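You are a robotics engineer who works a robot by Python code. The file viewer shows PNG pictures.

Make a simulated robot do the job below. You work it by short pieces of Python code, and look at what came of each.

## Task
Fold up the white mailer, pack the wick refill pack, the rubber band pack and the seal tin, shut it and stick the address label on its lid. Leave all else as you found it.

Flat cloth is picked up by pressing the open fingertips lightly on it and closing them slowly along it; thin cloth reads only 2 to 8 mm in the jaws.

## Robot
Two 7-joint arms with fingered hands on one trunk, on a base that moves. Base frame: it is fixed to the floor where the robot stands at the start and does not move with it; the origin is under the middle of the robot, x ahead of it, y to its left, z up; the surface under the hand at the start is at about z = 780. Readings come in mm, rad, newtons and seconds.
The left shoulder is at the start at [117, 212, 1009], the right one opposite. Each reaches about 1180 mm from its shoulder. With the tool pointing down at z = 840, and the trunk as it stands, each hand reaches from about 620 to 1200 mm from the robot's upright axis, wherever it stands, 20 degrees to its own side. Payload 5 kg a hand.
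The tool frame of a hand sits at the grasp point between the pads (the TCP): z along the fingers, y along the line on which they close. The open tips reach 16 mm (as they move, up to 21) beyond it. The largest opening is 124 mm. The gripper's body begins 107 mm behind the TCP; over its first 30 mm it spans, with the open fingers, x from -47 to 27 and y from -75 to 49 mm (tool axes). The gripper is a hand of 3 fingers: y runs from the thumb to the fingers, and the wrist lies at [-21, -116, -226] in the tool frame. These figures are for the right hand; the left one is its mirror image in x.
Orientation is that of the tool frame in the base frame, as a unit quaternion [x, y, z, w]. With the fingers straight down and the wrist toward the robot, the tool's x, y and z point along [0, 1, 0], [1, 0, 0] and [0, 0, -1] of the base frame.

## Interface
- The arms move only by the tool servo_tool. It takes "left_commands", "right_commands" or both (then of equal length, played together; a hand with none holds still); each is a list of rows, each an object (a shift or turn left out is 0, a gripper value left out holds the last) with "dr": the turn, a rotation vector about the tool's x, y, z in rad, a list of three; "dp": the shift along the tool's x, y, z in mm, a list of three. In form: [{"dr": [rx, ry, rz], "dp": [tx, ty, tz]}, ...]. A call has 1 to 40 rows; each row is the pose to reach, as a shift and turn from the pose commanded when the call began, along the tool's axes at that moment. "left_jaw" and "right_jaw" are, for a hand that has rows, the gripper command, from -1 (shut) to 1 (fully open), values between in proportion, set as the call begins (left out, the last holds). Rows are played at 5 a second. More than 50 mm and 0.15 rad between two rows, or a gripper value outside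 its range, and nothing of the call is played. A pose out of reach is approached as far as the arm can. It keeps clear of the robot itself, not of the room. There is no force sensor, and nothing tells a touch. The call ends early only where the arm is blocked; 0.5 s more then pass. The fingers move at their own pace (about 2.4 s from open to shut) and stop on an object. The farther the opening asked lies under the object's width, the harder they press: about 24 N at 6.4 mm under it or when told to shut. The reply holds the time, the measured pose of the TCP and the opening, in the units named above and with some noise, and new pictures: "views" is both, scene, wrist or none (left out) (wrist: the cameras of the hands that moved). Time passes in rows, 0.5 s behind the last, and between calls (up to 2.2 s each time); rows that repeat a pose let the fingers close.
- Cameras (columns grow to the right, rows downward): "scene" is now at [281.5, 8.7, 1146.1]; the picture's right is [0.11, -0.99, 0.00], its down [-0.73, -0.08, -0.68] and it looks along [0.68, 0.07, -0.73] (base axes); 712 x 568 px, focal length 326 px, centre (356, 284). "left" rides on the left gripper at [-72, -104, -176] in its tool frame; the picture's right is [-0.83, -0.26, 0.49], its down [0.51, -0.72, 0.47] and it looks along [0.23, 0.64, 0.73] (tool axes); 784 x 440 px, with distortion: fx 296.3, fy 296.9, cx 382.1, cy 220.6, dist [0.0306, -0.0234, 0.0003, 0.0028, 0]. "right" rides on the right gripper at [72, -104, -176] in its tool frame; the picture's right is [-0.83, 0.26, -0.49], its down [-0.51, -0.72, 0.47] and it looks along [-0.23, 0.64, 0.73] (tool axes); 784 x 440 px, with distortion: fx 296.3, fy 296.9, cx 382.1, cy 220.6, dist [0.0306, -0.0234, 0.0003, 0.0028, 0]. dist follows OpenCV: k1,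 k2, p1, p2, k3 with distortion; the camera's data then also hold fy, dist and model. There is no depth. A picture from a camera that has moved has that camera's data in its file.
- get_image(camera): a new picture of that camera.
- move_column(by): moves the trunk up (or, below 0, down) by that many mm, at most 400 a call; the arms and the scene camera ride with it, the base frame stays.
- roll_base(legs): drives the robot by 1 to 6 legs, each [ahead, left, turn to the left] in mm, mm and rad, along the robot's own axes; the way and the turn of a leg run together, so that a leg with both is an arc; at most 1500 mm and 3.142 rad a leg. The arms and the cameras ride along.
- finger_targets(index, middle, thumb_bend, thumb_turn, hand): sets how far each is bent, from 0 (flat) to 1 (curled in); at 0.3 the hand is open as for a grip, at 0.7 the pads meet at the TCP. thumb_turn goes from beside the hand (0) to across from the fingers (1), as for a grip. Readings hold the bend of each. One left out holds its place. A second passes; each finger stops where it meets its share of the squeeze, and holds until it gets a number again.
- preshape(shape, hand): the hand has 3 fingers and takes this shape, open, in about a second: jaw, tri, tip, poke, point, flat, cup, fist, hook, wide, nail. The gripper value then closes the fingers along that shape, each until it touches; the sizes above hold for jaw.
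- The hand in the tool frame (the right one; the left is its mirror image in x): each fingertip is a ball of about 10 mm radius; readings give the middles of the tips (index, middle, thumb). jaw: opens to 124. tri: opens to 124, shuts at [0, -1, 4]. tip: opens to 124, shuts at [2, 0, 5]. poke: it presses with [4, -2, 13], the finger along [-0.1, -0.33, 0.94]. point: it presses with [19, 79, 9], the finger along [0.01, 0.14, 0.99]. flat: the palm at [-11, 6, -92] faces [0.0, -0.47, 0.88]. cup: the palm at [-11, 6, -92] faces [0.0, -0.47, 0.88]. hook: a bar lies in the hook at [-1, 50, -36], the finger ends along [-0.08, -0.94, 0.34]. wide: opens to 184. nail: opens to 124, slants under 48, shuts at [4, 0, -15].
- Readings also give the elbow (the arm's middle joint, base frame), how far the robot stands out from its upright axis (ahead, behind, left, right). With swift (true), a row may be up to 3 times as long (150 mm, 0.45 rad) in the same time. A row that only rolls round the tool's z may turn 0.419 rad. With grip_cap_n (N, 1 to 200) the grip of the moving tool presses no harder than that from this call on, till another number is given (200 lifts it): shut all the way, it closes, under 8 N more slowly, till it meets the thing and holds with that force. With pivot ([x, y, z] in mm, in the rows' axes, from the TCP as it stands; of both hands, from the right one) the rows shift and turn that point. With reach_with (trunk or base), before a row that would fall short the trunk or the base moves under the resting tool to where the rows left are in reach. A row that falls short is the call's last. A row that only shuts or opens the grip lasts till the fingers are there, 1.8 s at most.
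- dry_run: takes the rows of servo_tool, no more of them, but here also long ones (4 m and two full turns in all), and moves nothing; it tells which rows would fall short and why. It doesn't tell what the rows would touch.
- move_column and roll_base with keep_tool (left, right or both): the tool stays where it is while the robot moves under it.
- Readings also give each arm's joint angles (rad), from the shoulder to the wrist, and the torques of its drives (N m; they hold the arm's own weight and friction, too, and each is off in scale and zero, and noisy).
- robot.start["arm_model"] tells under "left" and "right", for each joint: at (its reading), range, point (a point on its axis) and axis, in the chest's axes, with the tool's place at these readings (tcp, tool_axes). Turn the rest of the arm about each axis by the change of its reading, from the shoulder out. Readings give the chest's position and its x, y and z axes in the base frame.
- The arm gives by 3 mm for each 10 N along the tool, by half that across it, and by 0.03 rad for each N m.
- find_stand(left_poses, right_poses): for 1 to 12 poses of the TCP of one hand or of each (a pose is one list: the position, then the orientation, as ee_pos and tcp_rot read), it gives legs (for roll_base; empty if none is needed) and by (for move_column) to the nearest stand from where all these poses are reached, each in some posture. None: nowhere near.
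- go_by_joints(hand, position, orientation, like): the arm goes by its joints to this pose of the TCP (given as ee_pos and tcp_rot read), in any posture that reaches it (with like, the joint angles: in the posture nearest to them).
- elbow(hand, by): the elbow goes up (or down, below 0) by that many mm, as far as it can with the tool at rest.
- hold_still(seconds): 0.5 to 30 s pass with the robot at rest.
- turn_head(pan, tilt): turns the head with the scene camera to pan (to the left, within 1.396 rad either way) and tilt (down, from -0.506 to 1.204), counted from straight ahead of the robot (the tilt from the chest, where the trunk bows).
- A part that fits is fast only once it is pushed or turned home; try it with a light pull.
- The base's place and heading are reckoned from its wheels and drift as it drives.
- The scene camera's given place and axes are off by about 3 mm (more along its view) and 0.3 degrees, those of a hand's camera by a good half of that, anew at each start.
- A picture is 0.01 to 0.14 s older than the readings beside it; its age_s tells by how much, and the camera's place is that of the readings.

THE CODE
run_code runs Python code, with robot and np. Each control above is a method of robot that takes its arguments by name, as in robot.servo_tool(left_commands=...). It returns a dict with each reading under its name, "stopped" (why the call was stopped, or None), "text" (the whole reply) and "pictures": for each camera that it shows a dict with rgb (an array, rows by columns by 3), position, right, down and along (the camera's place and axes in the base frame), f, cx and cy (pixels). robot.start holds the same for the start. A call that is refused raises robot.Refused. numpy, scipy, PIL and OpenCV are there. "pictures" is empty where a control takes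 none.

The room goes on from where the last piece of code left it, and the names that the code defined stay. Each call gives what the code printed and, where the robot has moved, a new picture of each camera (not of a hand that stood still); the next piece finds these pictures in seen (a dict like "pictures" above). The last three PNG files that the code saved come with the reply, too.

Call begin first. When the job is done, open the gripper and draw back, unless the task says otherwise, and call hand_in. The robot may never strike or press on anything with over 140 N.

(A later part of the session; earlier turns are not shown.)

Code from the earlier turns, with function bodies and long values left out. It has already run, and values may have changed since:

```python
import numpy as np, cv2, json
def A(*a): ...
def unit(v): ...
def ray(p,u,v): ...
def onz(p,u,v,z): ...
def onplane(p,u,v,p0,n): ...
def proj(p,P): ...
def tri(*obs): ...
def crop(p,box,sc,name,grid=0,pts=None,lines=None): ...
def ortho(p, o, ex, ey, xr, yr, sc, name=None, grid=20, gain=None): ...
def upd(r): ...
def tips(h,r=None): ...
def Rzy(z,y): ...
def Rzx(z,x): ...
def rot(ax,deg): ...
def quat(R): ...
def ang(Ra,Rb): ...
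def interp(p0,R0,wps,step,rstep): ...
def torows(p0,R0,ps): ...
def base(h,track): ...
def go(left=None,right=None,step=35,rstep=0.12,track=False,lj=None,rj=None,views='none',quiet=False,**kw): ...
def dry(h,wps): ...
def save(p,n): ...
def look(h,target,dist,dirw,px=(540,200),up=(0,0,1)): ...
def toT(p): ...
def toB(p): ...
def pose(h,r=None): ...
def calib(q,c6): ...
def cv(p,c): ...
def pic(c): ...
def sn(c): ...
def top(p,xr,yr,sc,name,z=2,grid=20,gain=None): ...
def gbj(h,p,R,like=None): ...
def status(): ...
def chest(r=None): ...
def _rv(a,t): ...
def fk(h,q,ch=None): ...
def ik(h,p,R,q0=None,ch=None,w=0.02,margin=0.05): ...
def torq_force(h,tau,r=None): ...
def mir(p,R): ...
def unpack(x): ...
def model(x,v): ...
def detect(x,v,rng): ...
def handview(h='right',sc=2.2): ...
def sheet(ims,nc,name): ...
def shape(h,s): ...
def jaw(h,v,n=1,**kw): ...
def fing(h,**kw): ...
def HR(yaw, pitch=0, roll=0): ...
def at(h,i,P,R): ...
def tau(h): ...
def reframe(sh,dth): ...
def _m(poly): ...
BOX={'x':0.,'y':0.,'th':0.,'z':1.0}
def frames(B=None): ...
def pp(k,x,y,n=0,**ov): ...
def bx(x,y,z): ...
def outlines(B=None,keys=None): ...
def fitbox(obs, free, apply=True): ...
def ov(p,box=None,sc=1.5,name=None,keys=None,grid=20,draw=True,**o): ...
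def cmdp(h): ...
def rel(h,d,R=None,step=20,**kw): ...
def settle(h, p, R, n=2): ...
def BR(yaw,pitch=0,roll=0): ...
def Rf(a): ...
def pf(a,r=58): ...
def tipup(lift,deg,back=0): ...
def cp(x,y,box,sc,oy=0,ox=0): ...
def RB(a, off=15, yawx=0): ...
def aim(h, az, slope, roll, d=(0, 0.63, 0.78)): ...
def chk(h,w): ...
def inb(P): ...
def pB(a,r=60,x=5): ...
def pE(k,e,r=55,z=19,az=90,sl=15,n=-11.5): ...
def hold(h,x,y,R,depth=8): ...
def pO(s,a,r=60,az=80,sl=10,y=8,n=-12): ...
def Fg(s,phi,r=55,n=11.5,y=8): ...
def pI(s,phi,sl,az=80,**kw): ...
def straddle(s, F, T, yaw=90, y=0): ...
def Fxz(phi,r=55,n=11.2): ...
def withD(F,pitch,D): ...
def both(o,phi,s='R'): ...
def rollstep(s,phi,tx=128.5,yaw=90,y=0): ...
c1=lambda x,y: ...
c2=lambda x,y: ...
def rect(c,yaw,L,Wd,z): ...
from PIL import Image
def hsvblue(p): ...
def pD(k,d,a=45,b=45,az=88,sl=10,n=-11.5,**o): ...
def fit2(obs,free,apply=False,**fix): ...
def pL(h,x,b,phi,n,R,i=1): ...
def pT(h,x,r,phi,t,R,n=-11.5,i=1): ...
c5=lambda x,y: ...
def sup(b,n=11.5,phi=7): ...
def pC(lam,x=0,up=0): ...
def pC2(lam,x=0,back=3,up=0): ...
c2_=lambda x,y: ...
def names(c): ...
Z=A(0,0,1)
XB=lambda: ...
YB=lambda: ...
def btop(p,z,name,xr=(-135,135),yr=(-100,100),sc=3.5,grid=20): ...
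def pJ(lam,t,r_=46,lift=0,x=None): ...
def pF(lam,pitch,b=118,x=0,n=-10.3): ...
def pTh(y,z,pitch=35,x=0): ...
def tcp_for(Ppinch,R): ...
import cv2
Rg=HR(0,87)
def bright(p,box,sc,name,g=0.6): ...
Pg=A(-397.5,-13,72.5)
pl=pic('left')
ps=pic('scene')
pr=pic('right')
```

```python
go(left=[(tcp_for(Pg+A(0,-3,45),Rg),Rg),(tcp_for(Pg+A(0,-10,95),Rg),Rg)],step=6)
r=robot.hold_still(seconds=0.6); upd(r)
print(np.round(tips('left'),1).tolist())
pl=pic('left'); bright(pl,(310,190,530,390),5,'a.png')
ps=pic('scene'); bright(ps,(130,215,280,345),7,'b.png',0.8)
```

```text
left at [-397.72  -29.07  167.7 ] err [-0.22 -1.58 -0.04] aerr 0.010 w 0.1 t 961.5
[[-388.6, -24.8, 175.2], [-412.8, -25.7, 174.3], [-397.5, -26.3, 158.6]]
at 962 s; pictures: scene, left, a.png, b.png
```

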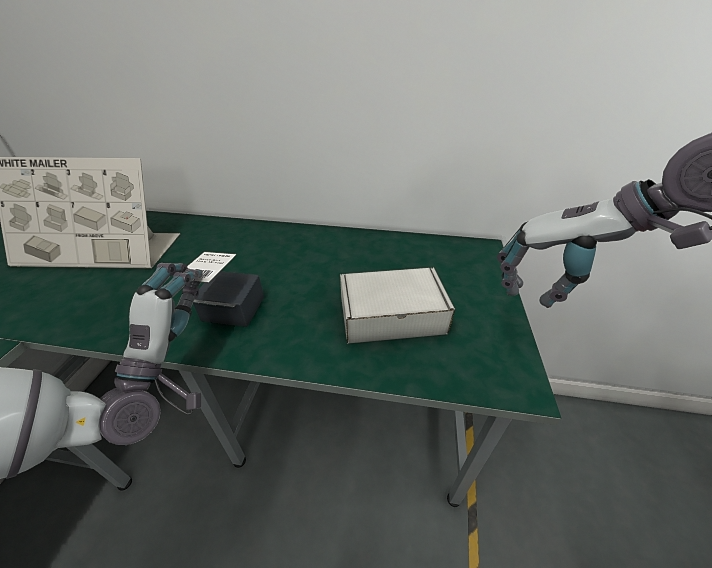

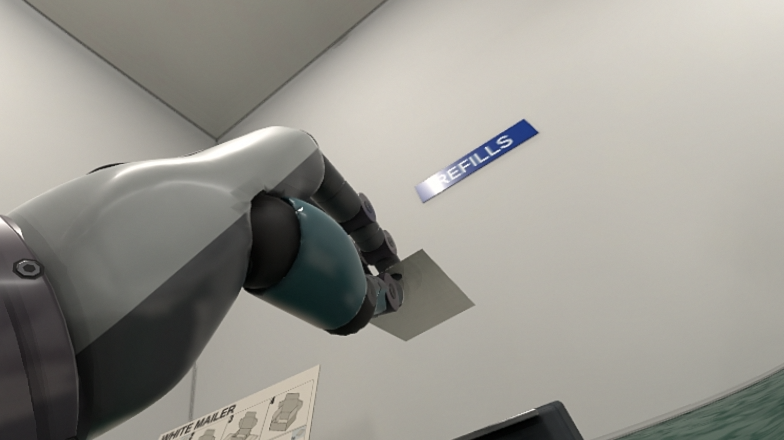

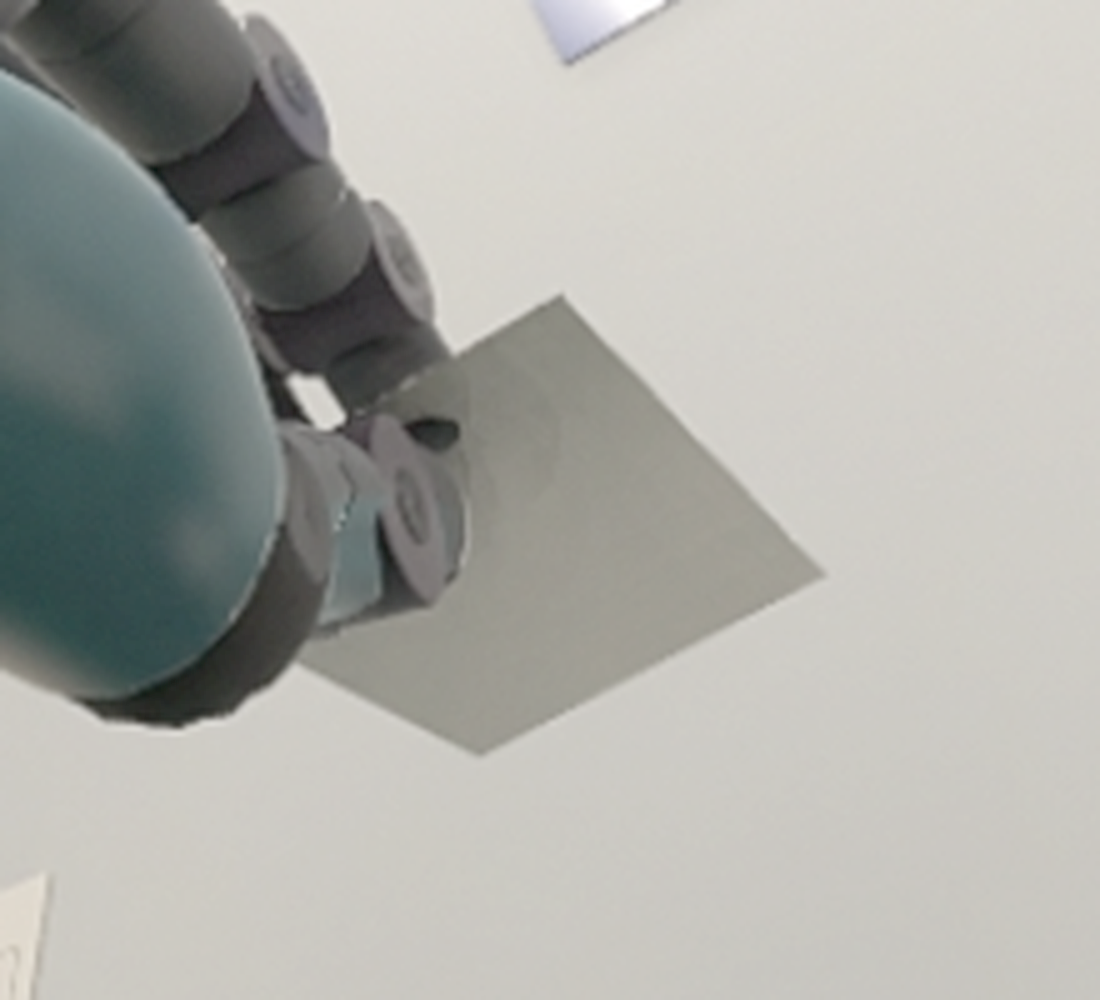

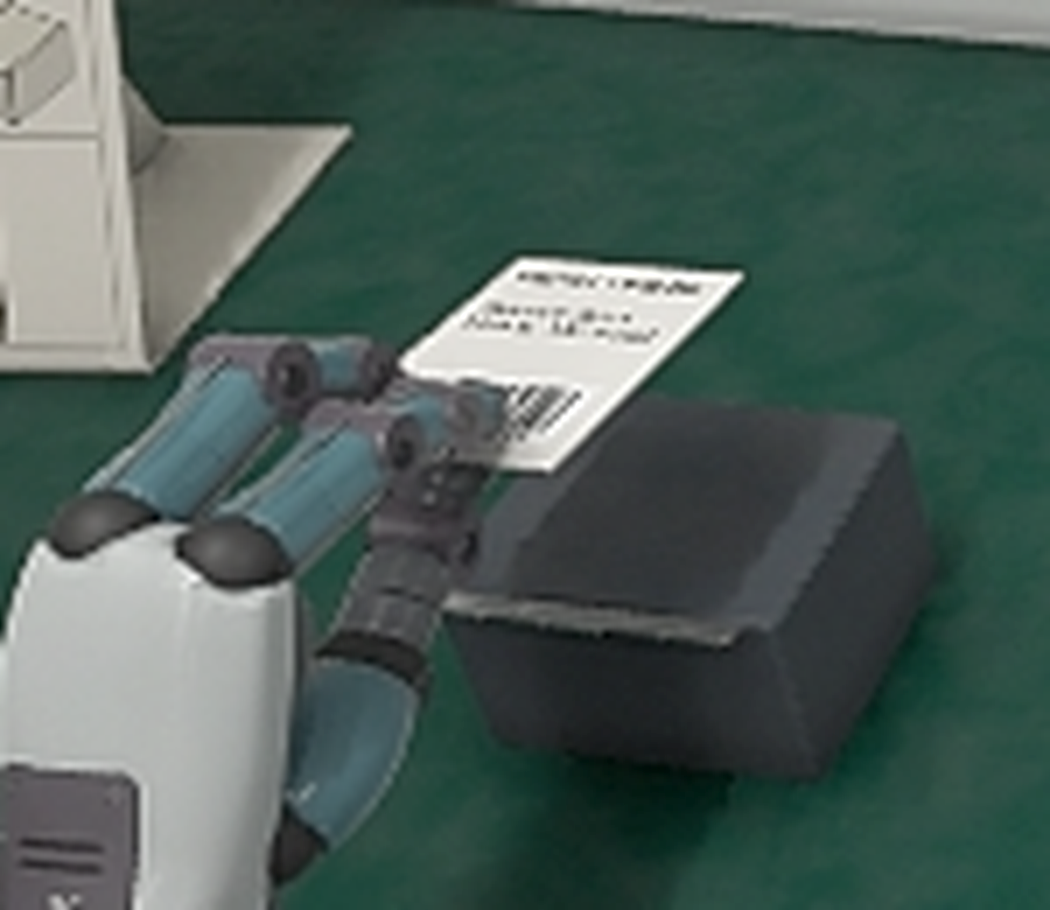

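```python
ca=lambda x,y: cp(x,y,(310,190,530,390),5); cb=lambda x,y: cp(x,y,(130,215,280,345),7)
def T3(*o):
    t=tri(*o); return np.array(t[0] if isinstance(t,tuple) else t)
try:
    NR=T3((pl,*ca(562,294)),(ps,*cb(553,472))); FR=T3((pl,*ca(826,573)),(ps,*cb(745,272))); FL=T3((pl,*ca(480,757)),(ps,*cb(520,256)))
except Exception as e:
    print('tri',e)
print(NR.round(1),FR.round(1),FL.round(1),np.linalg.norm(FR-NR),np.linalg.norm(FR-FL))
Ph,Rh=pose('left')
ey=unit(FR-NR); ex=unit(FR-FL); print('tilt',np.degrees(np.arcsin(ey[2])),'roll',np.degrees(np.arcsin(ex[2])),'yaw',np.degrees(np.arctan2(-ey[0],ey[1])),np.degrees(np.arctan2(ex[1],ex[0])))
print([((q-Ph)@Rh).round(1) for q in (NR,FR,FL)])
BOX.update(lid=93,tuck=88,F=89,dL=89,dR=89)
bb=(320,250,480,360); crop(ps,bb,7,'a.png')
pr=pic('right'); b2=(270,90,440,290); crop(pr,b2,5,'b.png')
```

```text
[-358.5  -37.3  169.2] [-358.9   78.6  157.2] [-436.5   78.7  154.6] 116.44874161119098 77.69944061989699
tilt -5.87533889951347 roll 1.9616681362532353 yaw 0.17784883744984908 -0.11610509827728056
[array([-39.2,   1.1,  -8.4]), array([-39.6,  -5.5, 107.9]), array([ 38.1,  -8. , 108.6])]
at 962 s; pictures: a.png, b.png
```

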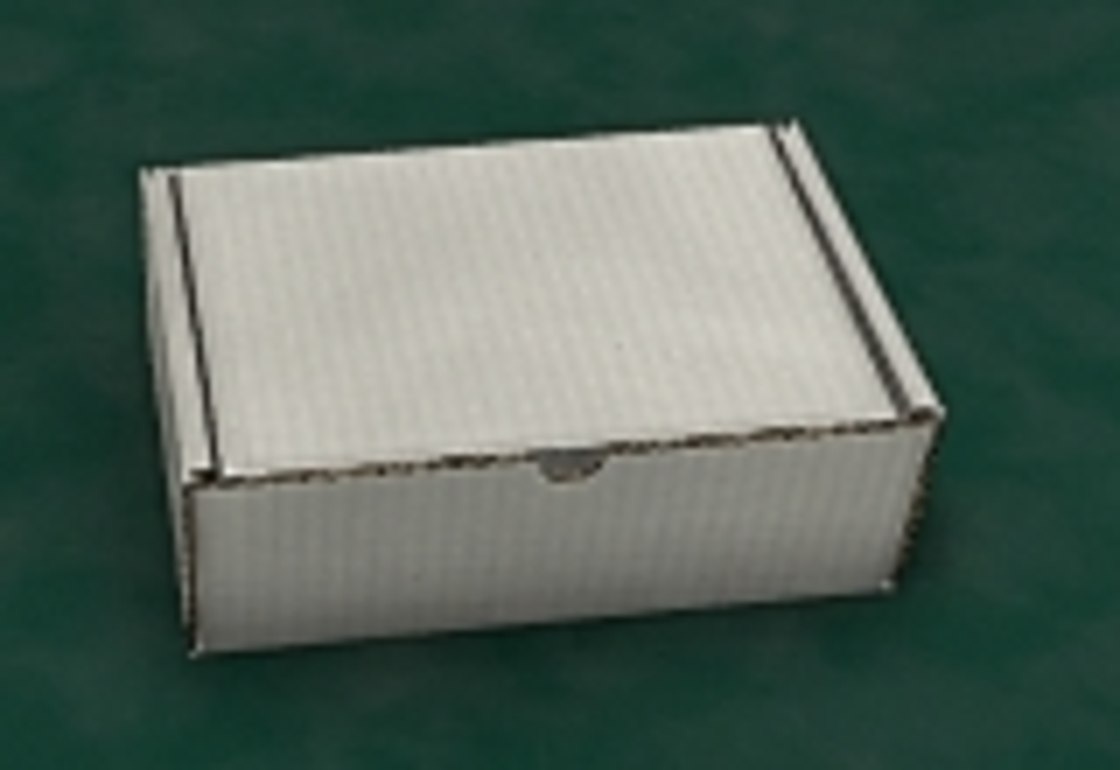

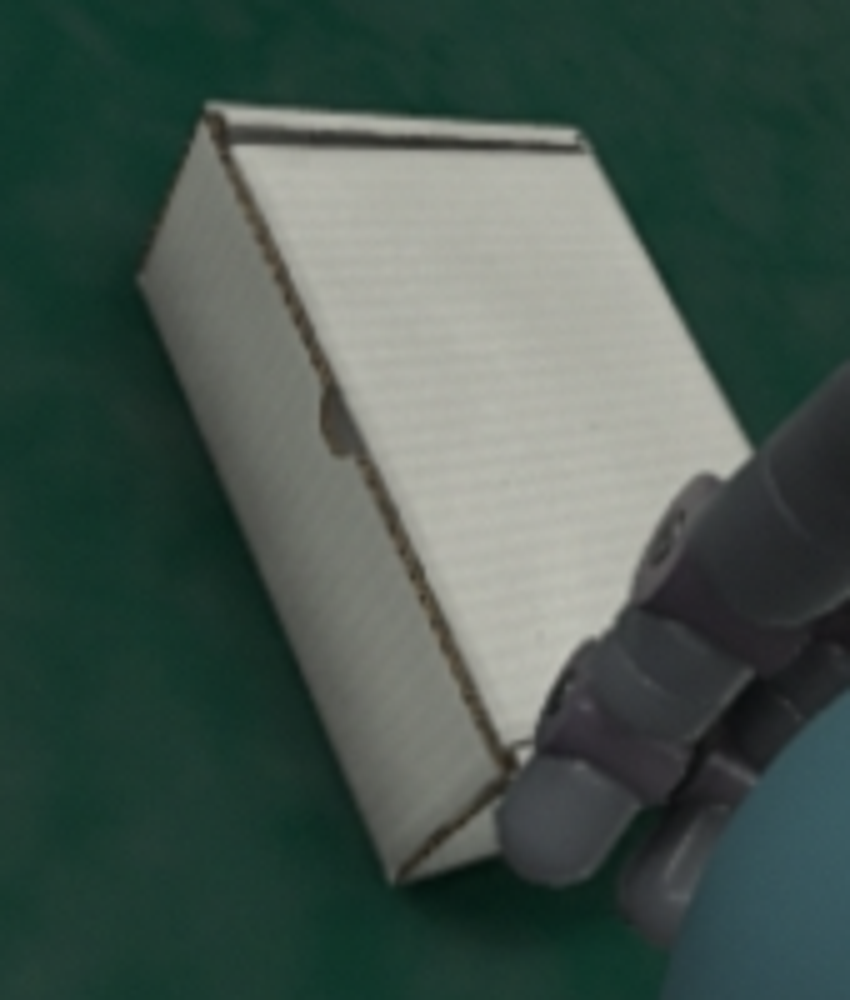

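```python
c7=lambda x,y: cp(x,y,bb,7); c8=lambda x,y: cp(x,y,b2,5)
obs=[(ps,'F',-113,-75,-1.5,*c7(198,657)),(ps,'F',113,-75,-1.5,*c7(889,590)),(ps,'F',-113,-152.5,0,*c7(195,487)),(ps,'F',113,-152.5,0,*c7(935,417)),
     (ps,'lid',-106,152.5,-1.5,*c7(180,170)),(ps,'lid',106,152.5,-1.5,*c7(768,126)),
     (pr,'F',113,-75,-1.5,*c8(393,884)),(pr,'F',-113,-75,-1.5,*c8(140,282)),(pr,'F',-113,-152.5,0,*c8(211,117)),(pr,'F',113,-152.5,0,*c8(508,764)),(pr,'lid',-106,297.5,-1.5,*c8(233,146)),(pr,'lid',-106,152.5,-1.5,*c8(585,153))]
o=fit2(obs,['x','y','th','F','B','lid'],apply=True)
ov(ps,bb,7,'a.png')
H=cv2.getPerspectiveTransform(np.float32([[855,300],[1213,115],[1277,360],[935,505]]),np.float32([[-118,77],[118,77],[118,-77],[-118,-77]]))
print(cv2.perspectiveTransform(np.float32([[[1003,260],[1122,197],[1175,375],[1060,427]]]),H).round(1))
print([inb(pp('lid',0,152.5+b,-1.5)).round(1) for b in (0,72,145)])
```

```text
{'x': -4.8, 'y': 103.8, 'th': 16.5, 'F': 89.2, 'B': 91.0, 'lid': 90.4} res [ 0.8 -1.2 -0.8 -0.9  0.6 -1.2 -1.  -0.4 -0.7 -0.4 -0.5 -0.5 -1.2 -1.3 -0.6  0.7 -0.3  0.8 -0.4  1.7 -0.8 -0.3  0.4  0.5]
[[[-20.   56.6]
  [ 58.1  58.2]
  [ 58.3 -59.3]
  [-19.8 -60.7]]]
[array([-0. , 73.6, 80. ]), array([-0. ,  1.6, 78.2]), array([ -0. , -71.3,  76.4])]
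at 962 s; pictures: a.png
```

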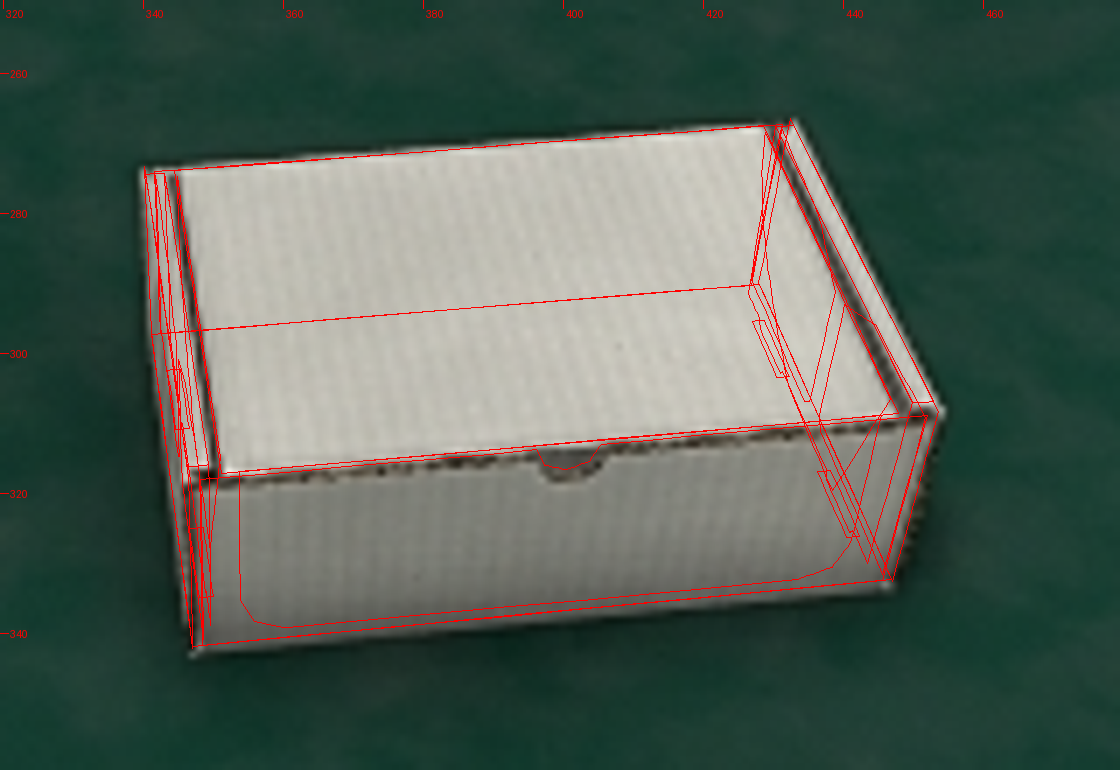

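```python
lt=[((q-Ph)@Rh) for q in (NR,FR,FL)]
def setlab(lt):
    global LF,LRt
    ey=unit(lt[1]-lt[0]); ex=lt[1]-lt[2]; ex=unit(ex-ey*(ex@ey)); LRt=np.column_stack([ex,ey,np.cross(ex,ey)]); LF=(lt[1]+lt[2])/2
setlab(lt)
def pLab(up,al=21,x=19,y=59.5):
    ey=YB()*np.cos(np.radians(al))-Z*np.sin(np.radians(al)); ex=XB()
    Rw=np.column_stack([ex,ey,np.cross(ex,ey)]); R=Rw@LRt.T
    return bx(x,y,79.8+up)-R@LF,R
w=[(A(-250,-10,185),HR(5,82)),(A(-100,20,185),HR(12,76)),pLab(45),pLab(20)]
chk('left',w+[pLab(0)])
shape('right','poke')
Rk=BR(62,0)
def pK(x,y,z): return bx(x,y,z)-Rk@A(4,-2,13),Rk
print(dry('right',[pK(150,50,190),pK(19,48,140),pK(19,48,78)]))
status()
```

```text
[ 1.66  1.1  -1.87  2.18 -1.16 -1.57  2.05] e 0.0 0.0 elb [-614. -409.  299.] wr [-250. -250.  102.] cam [-162. -192.  107.] tips [[-241.0, -4.0, 192.0], [-265.0, -7.0, 191.0], [-250.0, -8.0, 176.0]]
[ 1.64  0.72 -1.76  2.14 -0.94 -1.78  1.71] e 0.0 0.0 elb [-494. -287.  239.] wr [ -70. -226.  127.] cam [  11. -157.  127.] tips [[-92.0, 28.0, 192.0], [-116.0, 22.0, 191.0], [-100.0, 21.0, 176.0]]
[ 1.63  0.41 -1.69  1.89 -0.82 -1.84  1.6 ] e 0.0 0.0 elb [-361. -223.  204.] wr [  72. -177.  123.] cam [ 148. -103.  117.] tips [[32.0, 78.0, 170.0], [9.0, 70.0, 170.0], [25.0, 70.0, 155.0]]
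[ 1.6   0.4  -1.71  1.85 -0.84 -1.84  1.63] e 0.0 0.0 elb [-358. -228.  192.] wr [  72. -177.   98.] cam [ 148. -103.   92.] tips [[32.0, 78.0, 145.0], [9.0, 70.0, 145.0], [25.0, 70.0, 130.0]]
[ 1.58  0.39 -1.72  1.82 -0.86 -1.83  1.66] e 0.0 0.0 elb [-355. -232.  184.] wr [  72. -177.   78.] cam [ 148. -103.   72.] tips [[32.0, 78.0, 125.0], [9.0, 70.0, 125.0], [25.0, 70.0, 110.0]]
every row is in reach
every row is in reach
right fingertips at the last pose, as now bent (base frame): [[722.0, -235.0, 869.0], [731.0, -252.0, 928.0], [710.0, -234.0, 918.0]]
left [-397.65  -29.26  167.7 ] jaw [0.7, 0.71, 0.7, 1.0] q [1.639, 1.339, -1.916, 2.019, -1.403, -1.484, 2.477] elbow [-660.83 -505.16  340.3 ]
  tips [[-389.4, -24.2, 175.5], [-412.7, -25.7, 174.4], [-397.4, -26.4, 158.7]]
right [219.97 -20.72 210.8 ] poke [0.7, 0.91, 1.0, 0.92] q [1.637, 1.049, -0.937, 1.965, 1.578, -1.232, -0.216] elbow [ 621.23 -369.66  314.9 ]
  tips [[214.0, -21.7, 205.8], [229.7, -11.5, 265.4], [211.7, -34.3, 255.2]]
at 964 s; pictures: scene, right
```

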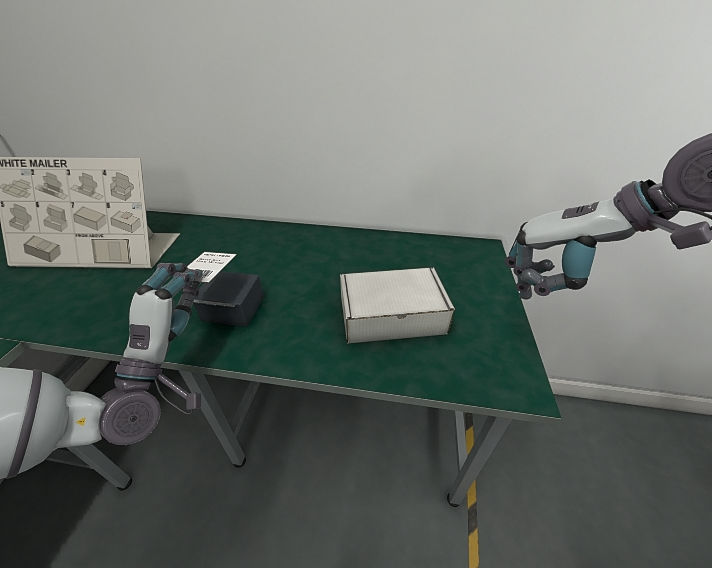

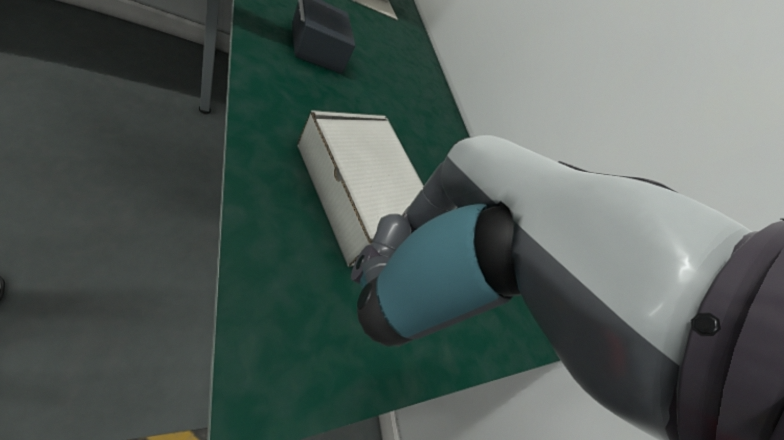

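```python
import inspect
status()
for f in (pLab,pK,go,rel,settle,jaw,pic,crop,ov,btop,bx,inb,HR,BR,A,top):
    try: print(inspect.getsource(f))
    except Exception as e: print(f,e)
print(BOX); print(w)
p=pic('scene'); crop(p,(0,0,712,568),1.5,'s.png')
```

```text
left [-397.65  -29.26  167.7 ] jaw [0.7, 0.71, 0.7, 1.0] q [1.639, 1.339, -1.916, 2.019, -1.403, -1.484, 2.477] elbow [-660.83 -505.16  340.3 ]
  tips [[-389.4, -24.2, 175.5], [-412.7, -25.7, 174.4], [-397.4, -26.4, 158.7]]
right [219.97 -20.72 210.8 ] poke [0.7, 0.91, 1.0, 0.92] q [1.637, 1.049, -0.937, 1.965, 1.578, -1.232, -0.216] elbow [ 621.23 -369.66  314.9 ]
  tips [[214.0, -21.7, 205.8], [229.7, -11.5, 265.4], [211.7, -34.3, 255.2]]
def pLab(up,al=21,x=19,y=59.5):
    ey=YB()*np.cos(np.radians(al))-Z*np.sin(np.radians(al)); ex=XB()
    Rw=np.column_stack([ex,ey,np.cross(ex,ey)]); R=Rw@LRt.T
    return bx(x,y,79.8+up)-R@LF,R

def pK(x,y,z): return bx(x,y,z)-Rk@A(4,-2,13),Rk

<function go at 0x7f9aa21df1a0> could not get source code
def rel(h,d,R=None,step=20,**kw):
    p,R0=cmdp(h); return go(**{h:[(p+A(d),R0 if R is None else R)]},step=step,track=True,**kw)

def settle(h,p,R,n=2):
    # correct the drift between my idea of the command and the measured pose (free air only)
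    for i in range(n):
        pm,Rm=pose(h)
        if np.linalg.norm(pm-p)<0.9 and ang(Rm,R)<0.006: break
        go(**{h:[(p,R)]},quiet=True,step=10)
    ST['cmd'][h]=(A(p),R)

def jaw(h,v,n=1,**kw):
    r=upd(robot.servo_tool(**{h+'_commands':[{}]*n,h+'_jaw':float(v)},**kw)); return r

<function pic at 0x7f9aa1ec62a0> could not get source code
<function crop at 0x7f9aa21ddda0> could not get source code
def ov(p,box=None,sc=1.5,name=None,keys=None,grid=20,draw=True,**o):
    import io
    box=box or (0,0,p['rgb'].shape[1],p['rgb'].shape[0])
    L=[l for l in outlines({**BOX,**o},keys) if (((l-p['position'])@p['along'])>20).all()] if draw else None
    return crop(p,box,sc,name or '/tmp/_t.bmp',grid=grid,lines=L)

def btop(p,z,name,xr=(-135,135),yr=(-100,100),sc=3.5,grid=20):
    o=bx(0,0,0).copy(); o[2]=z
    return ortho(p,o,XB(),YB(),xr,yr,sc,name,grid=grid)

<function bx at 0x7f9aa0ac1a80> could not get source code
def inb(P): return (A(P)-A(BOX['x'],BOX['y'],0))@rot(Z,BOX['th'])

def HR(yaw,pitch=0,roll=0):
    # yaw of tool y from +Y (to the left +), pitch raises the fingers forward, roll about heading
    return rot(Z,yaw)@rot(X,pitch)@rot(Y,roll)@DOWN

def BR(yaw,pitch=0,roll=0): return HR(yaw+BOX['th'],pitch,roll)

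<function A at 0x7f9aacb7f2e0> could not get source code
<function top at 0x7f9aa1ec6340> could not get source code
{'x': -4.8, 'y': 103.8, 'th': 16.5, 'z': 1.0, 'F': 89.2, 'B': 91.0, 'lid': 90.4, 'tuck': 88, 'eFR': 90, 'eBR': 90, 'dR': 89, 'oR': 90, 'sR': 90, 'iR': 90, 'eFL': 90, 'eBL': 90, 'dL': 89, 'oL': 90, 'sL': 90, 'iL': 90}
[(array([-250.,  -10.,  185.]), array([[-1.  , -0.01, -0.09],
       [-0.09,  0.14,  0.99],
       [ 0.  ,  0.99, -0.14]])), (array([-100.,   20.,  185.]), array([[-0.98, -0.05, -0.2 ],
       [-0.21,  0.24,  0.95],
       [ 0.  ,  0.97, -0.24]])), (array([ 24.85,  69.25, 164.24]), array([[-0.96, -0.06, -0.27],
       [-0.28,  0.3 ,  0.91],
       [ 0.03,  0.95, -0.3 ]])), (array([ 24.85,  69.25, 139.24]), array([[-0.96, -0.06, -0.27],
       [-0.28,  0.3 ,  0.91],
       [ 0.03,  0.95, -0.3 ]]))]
at 964 s; pictures: s.png
```

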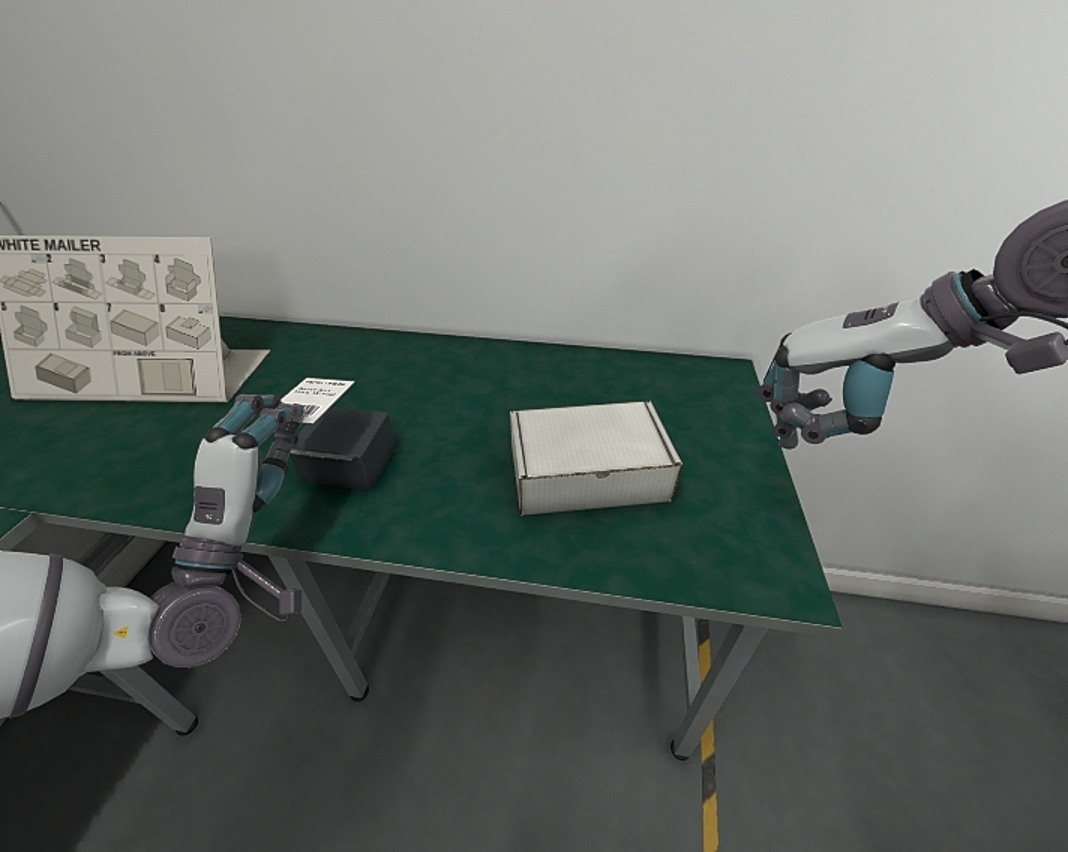

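```python
r=go(left=w[:3],step=20)
status()
p=pic('scene'); crop(p,(280,190,560,400),3.5,'s.png')
crop(p,(0,150,160,275),6,'card.png')
```

```text
left at [ 24.97  69.54 164.5 ] err [0.11 0.3  0.26] aerr 0.007 w 0.1 t 968.8
left [ 24.97  69.54 164.5 ] jaw [0.71, 0.71, 0.7, 1.0] q [1.499, 0.415, -1.543, 1.894, -0.92, -1.737, 1.515] elbow [-361.04 -252.7   160.5 ]
  tips [[31.4, 78.1, 170.6], [8.3, 71.3, 170.8], [24.9, 69.9, 155.0]]
right [219.73 -20.39 210.8 ] poke [0.71, 0.93, 1.0, 1.0] q [1.639, 1.049, -0.939, 1.965, 1.576, -1.234, -0.215] elbow [ 618.92 -371.43  314.4 ]
  tips [[215.9, -24.3, 206.9], [229.6, -11.4, 266.6], [219.4, -30.6, 259.7]]
at 969 s; pictures: scene, left, s.png, card.png
```

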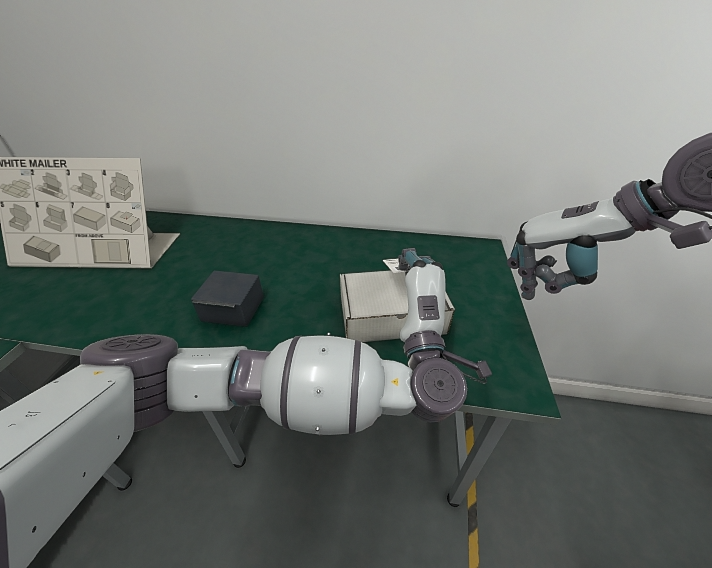

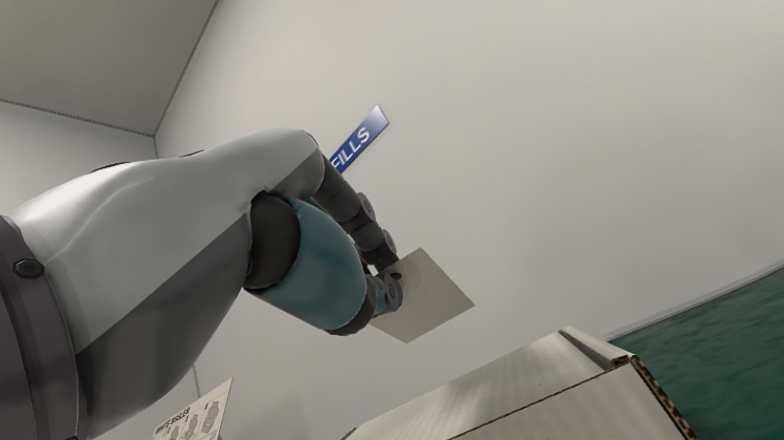

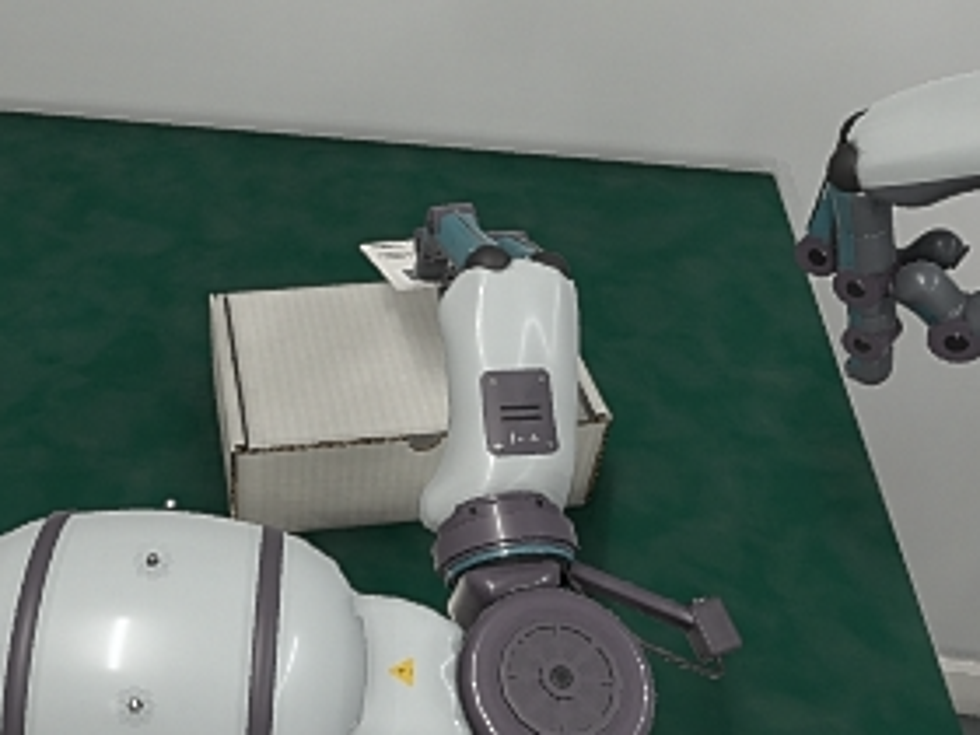

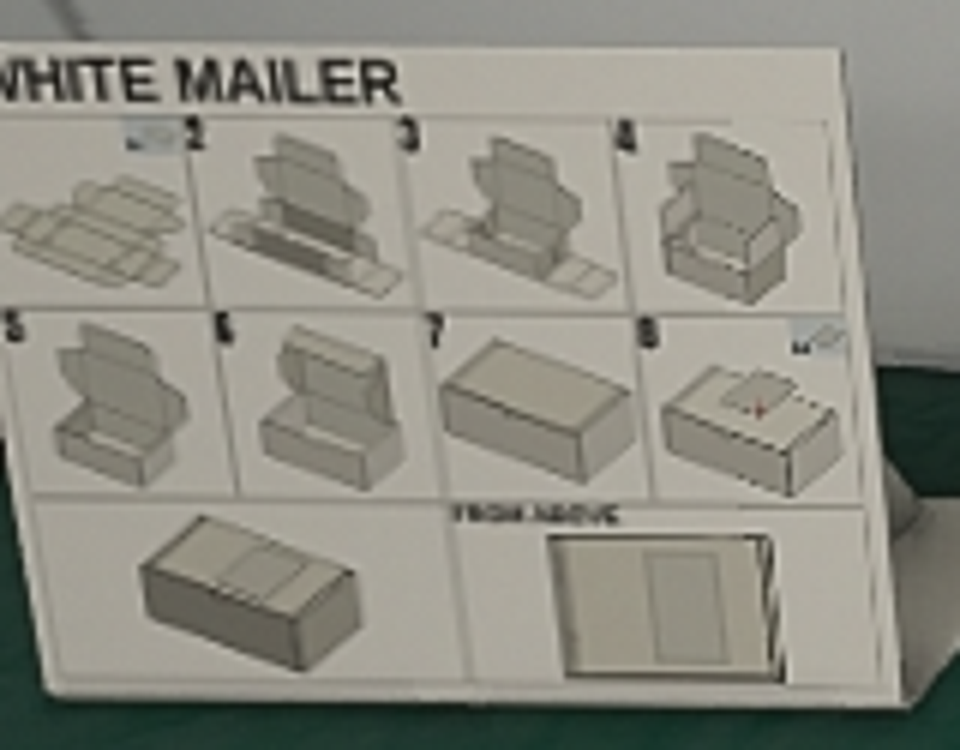

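```python
print(lt, LF)
def labW():
    p,R=pose('left'); c=[A(v) for v in lt]; c4=c+[c[0]+c[2]-c[1]]
    return np.array([p+R@v for v in c4+[c4[0]]])
r=go(left=[pLab(12)],step=10)
L=labW(); print(np.round([inb(v) for v in L],1))
pl=pic('left'); crop(pl,(330,200,680,440),3,'l.png',lines=[L]+[l for l in outlines(BOX,None) if (((l-pl['position'])@pl['along'])>20).all()])
p=pic('scene'); crop(p,(320,230,480,360),6,'s.png',lines=[L])
```

```text
[array([-39.2 ,   1.12,  -8.38]), array([-39.56,  -5.52, 107.88]), array([ 38.1 ,  -8.04, 108.65])] [ -0.73  -6.78 108.26]
left at [ 24.77  69.78 131.  ] err [-0.09  0.54 -0.24] aerr 0.008 w 0.1 t 970.1
[[ 58.  -48.8 133.4]
 [ 57.4  60.2  92.3]
 [-20.3  60.4  92. ]
 [-19.7 -48.6 133.1]
 [ 58.  -48.8 133.4]]
at 970 s; pictures: scene, left, l.png, s.png
```

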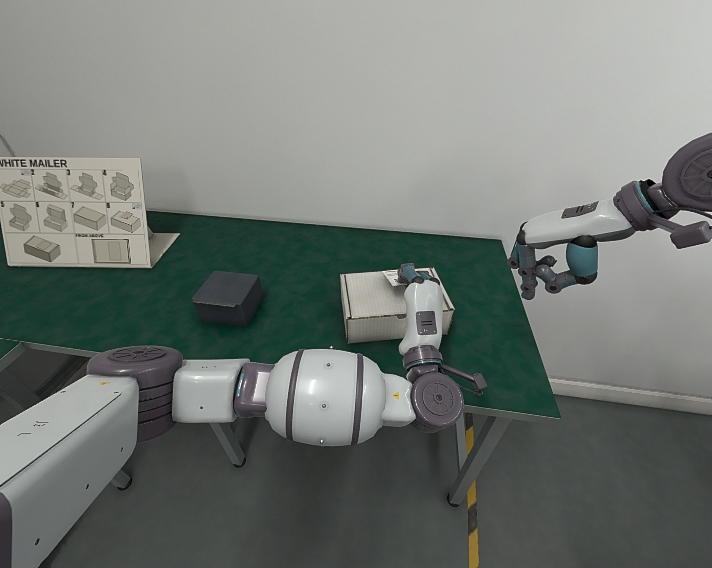

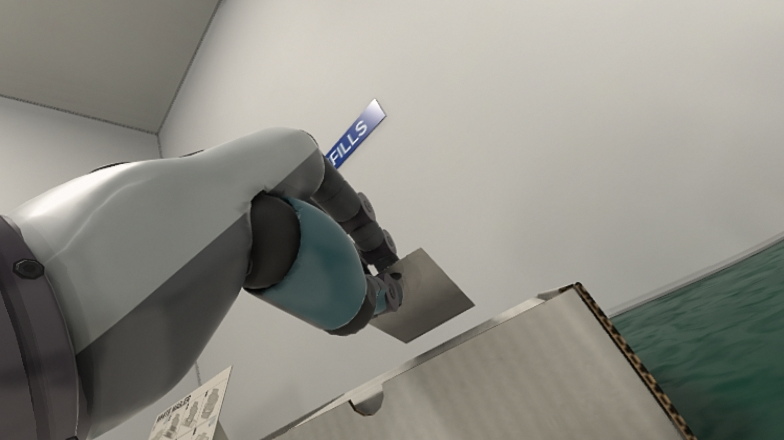

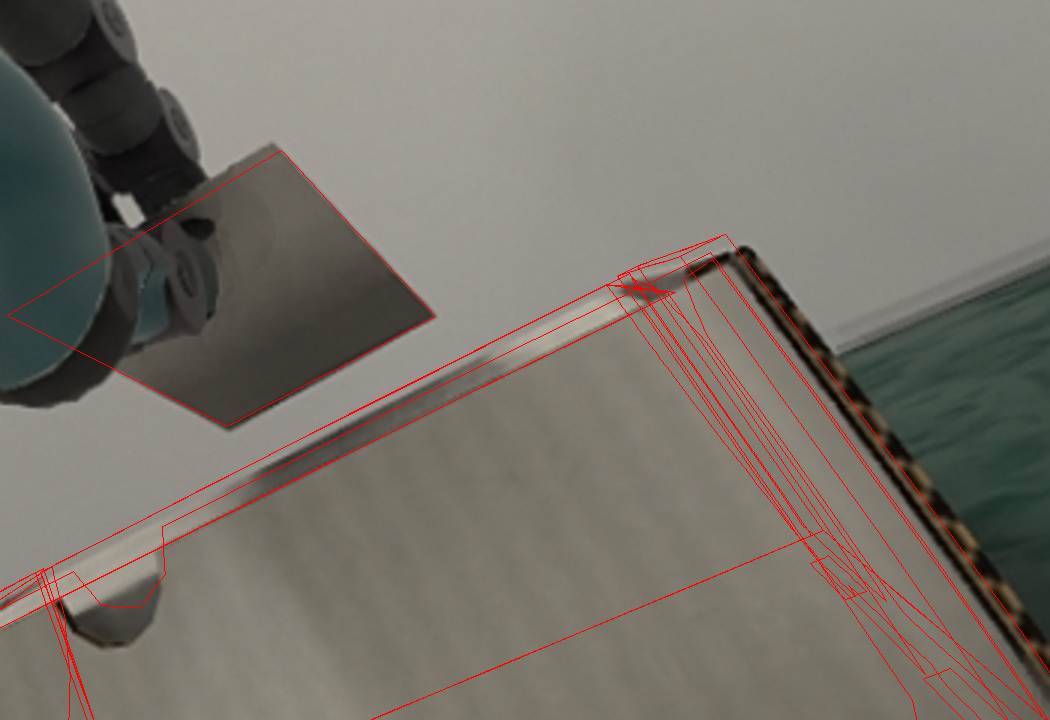

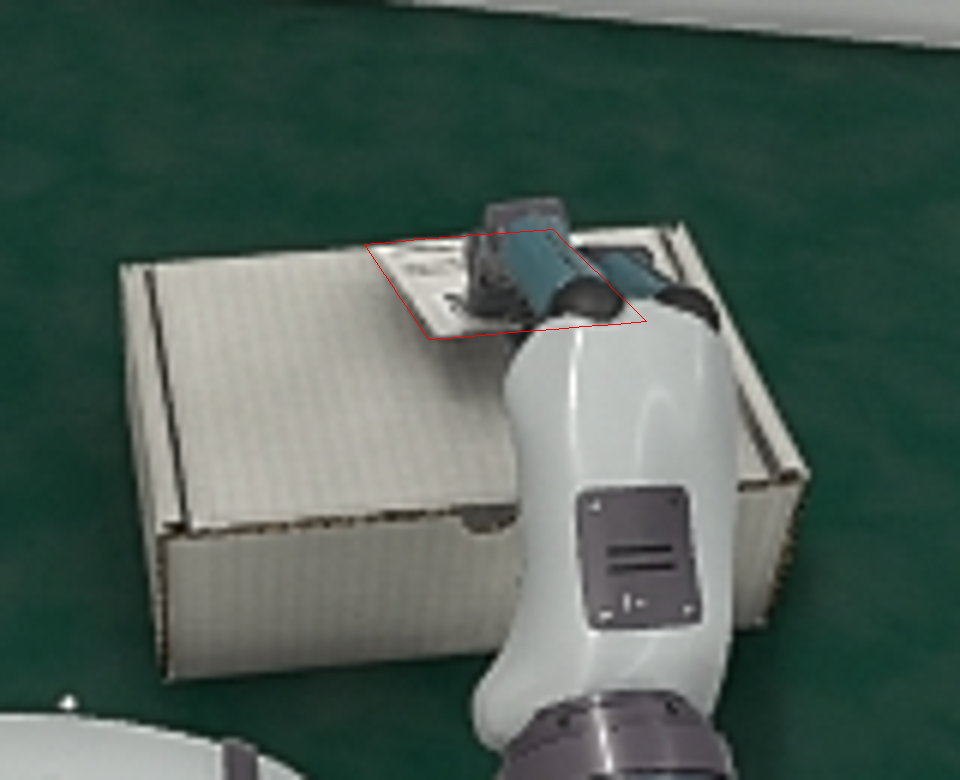

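```python
r=go(right=[pK(150,50,190),pK(60,48,150),pK(19,48,125)],step=20)
status()
L=labW()
pr=pic('right'); crop(pr,(200,140,700,440),2.2,'r.png',lines=[L])
print('index tip box',np.round(inb(tips('right')[0]),1))
```

```text
right at [ -1.7  159.53 138.5 ] err [-0.32 -0.01  0.5 ] aerr 0.006 w 0.1 t 974.6
left [ 24.71  69.65 130.6 ] jaw [0.71, 0.71, 0.7, 1.0] q [1.464, 0.403, -1.564, 1.84, -0.962, -1.738, 1.56] elbow [-360.36 -257.7   142.4 ]
  tips [[31.0, 78.2, 136.8], [8.1, 71.2, 137.0], [24.6, 70.1, 121.1]]
right [ -1.7  159.53 138.5 ] poke [0.71, 0.93, 1.0, 1.0] q [1.768, 0.414, -1.084, 1.255, 1.552, -1.274, -0.651] elbow [ 379.31 -187.39  284.1 ]
  tips [[-4.1, 154.6, 134.6], [5.0, 171.4, 194.2], [1.5, 150.0, 187.5]]
index tip box [ 15.1  48.5 134.6]
at 975 s; pictures: scene, right, r.png
```

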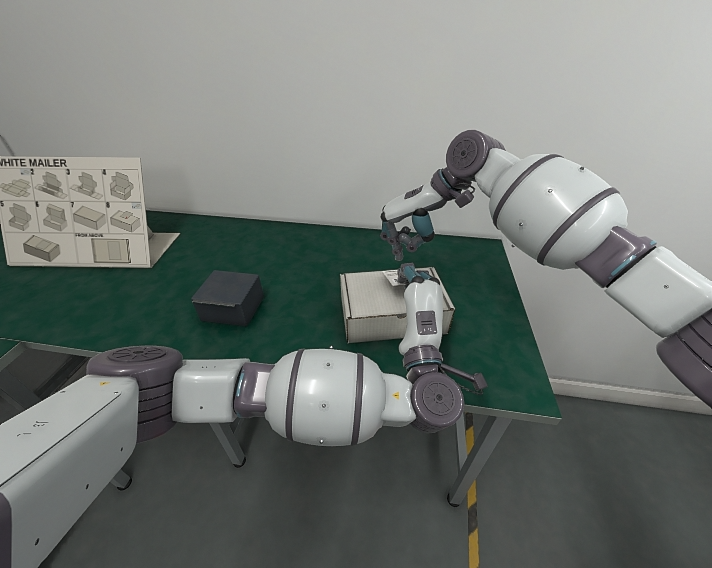

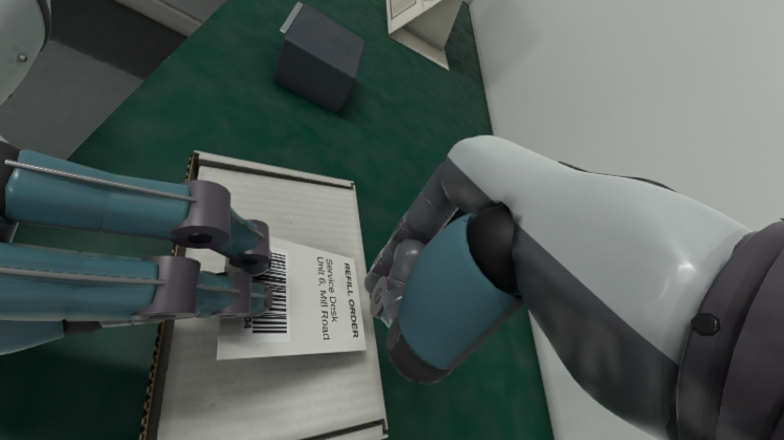

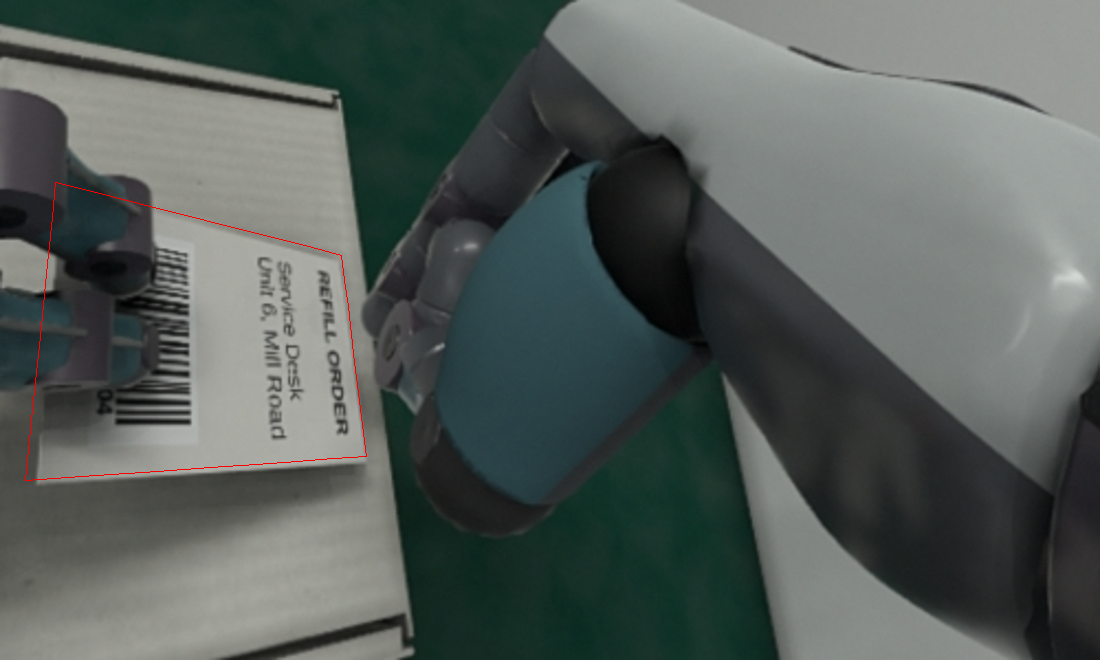

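```python
r=go(left=[pLab(0)],step=5)
pr=pic('right'); crop(pr,(140,140,440,440),3,'r0.png',lines=[labW()])
r=go(right=[pK(23,49,95)],step=12)
t0=tau('right'); 
r=go(right=[pK(23,49,84)],step=4)
print('index tip box',np.round(inb(tips('right')[0]),1), np.round(tau('right')-t0,2))
pr=pic('right'); crop(pr,(140,140,440,440),3,'r.png')
pl=pic('left'); crop(pl,(330,200,680,440),3,'l.png')
```

```text
left at [ 24.39  69.64 119.7 ] err [-0.46  0.39  0.46] aerr 0.007 w 0.1 t 975.6
right at [  2.67 160.18 108.4 ] err [ 0.49 -1.45  0.4 ] aerr 0.005 w 0.1 t 976.6
right at [  1.19 162.29  96.6 ] err [-0.98  0.65 -0.4 ] aerr 0.001 w 0.1 t 977.7
index tip box [18.6 50.4 92.7] [ 0.04  1.03  0.19 -0.28  0.05  0.06 -0.05]
at 978 s; pictures: scene, right, left, r0.png, r.png, l.png
```

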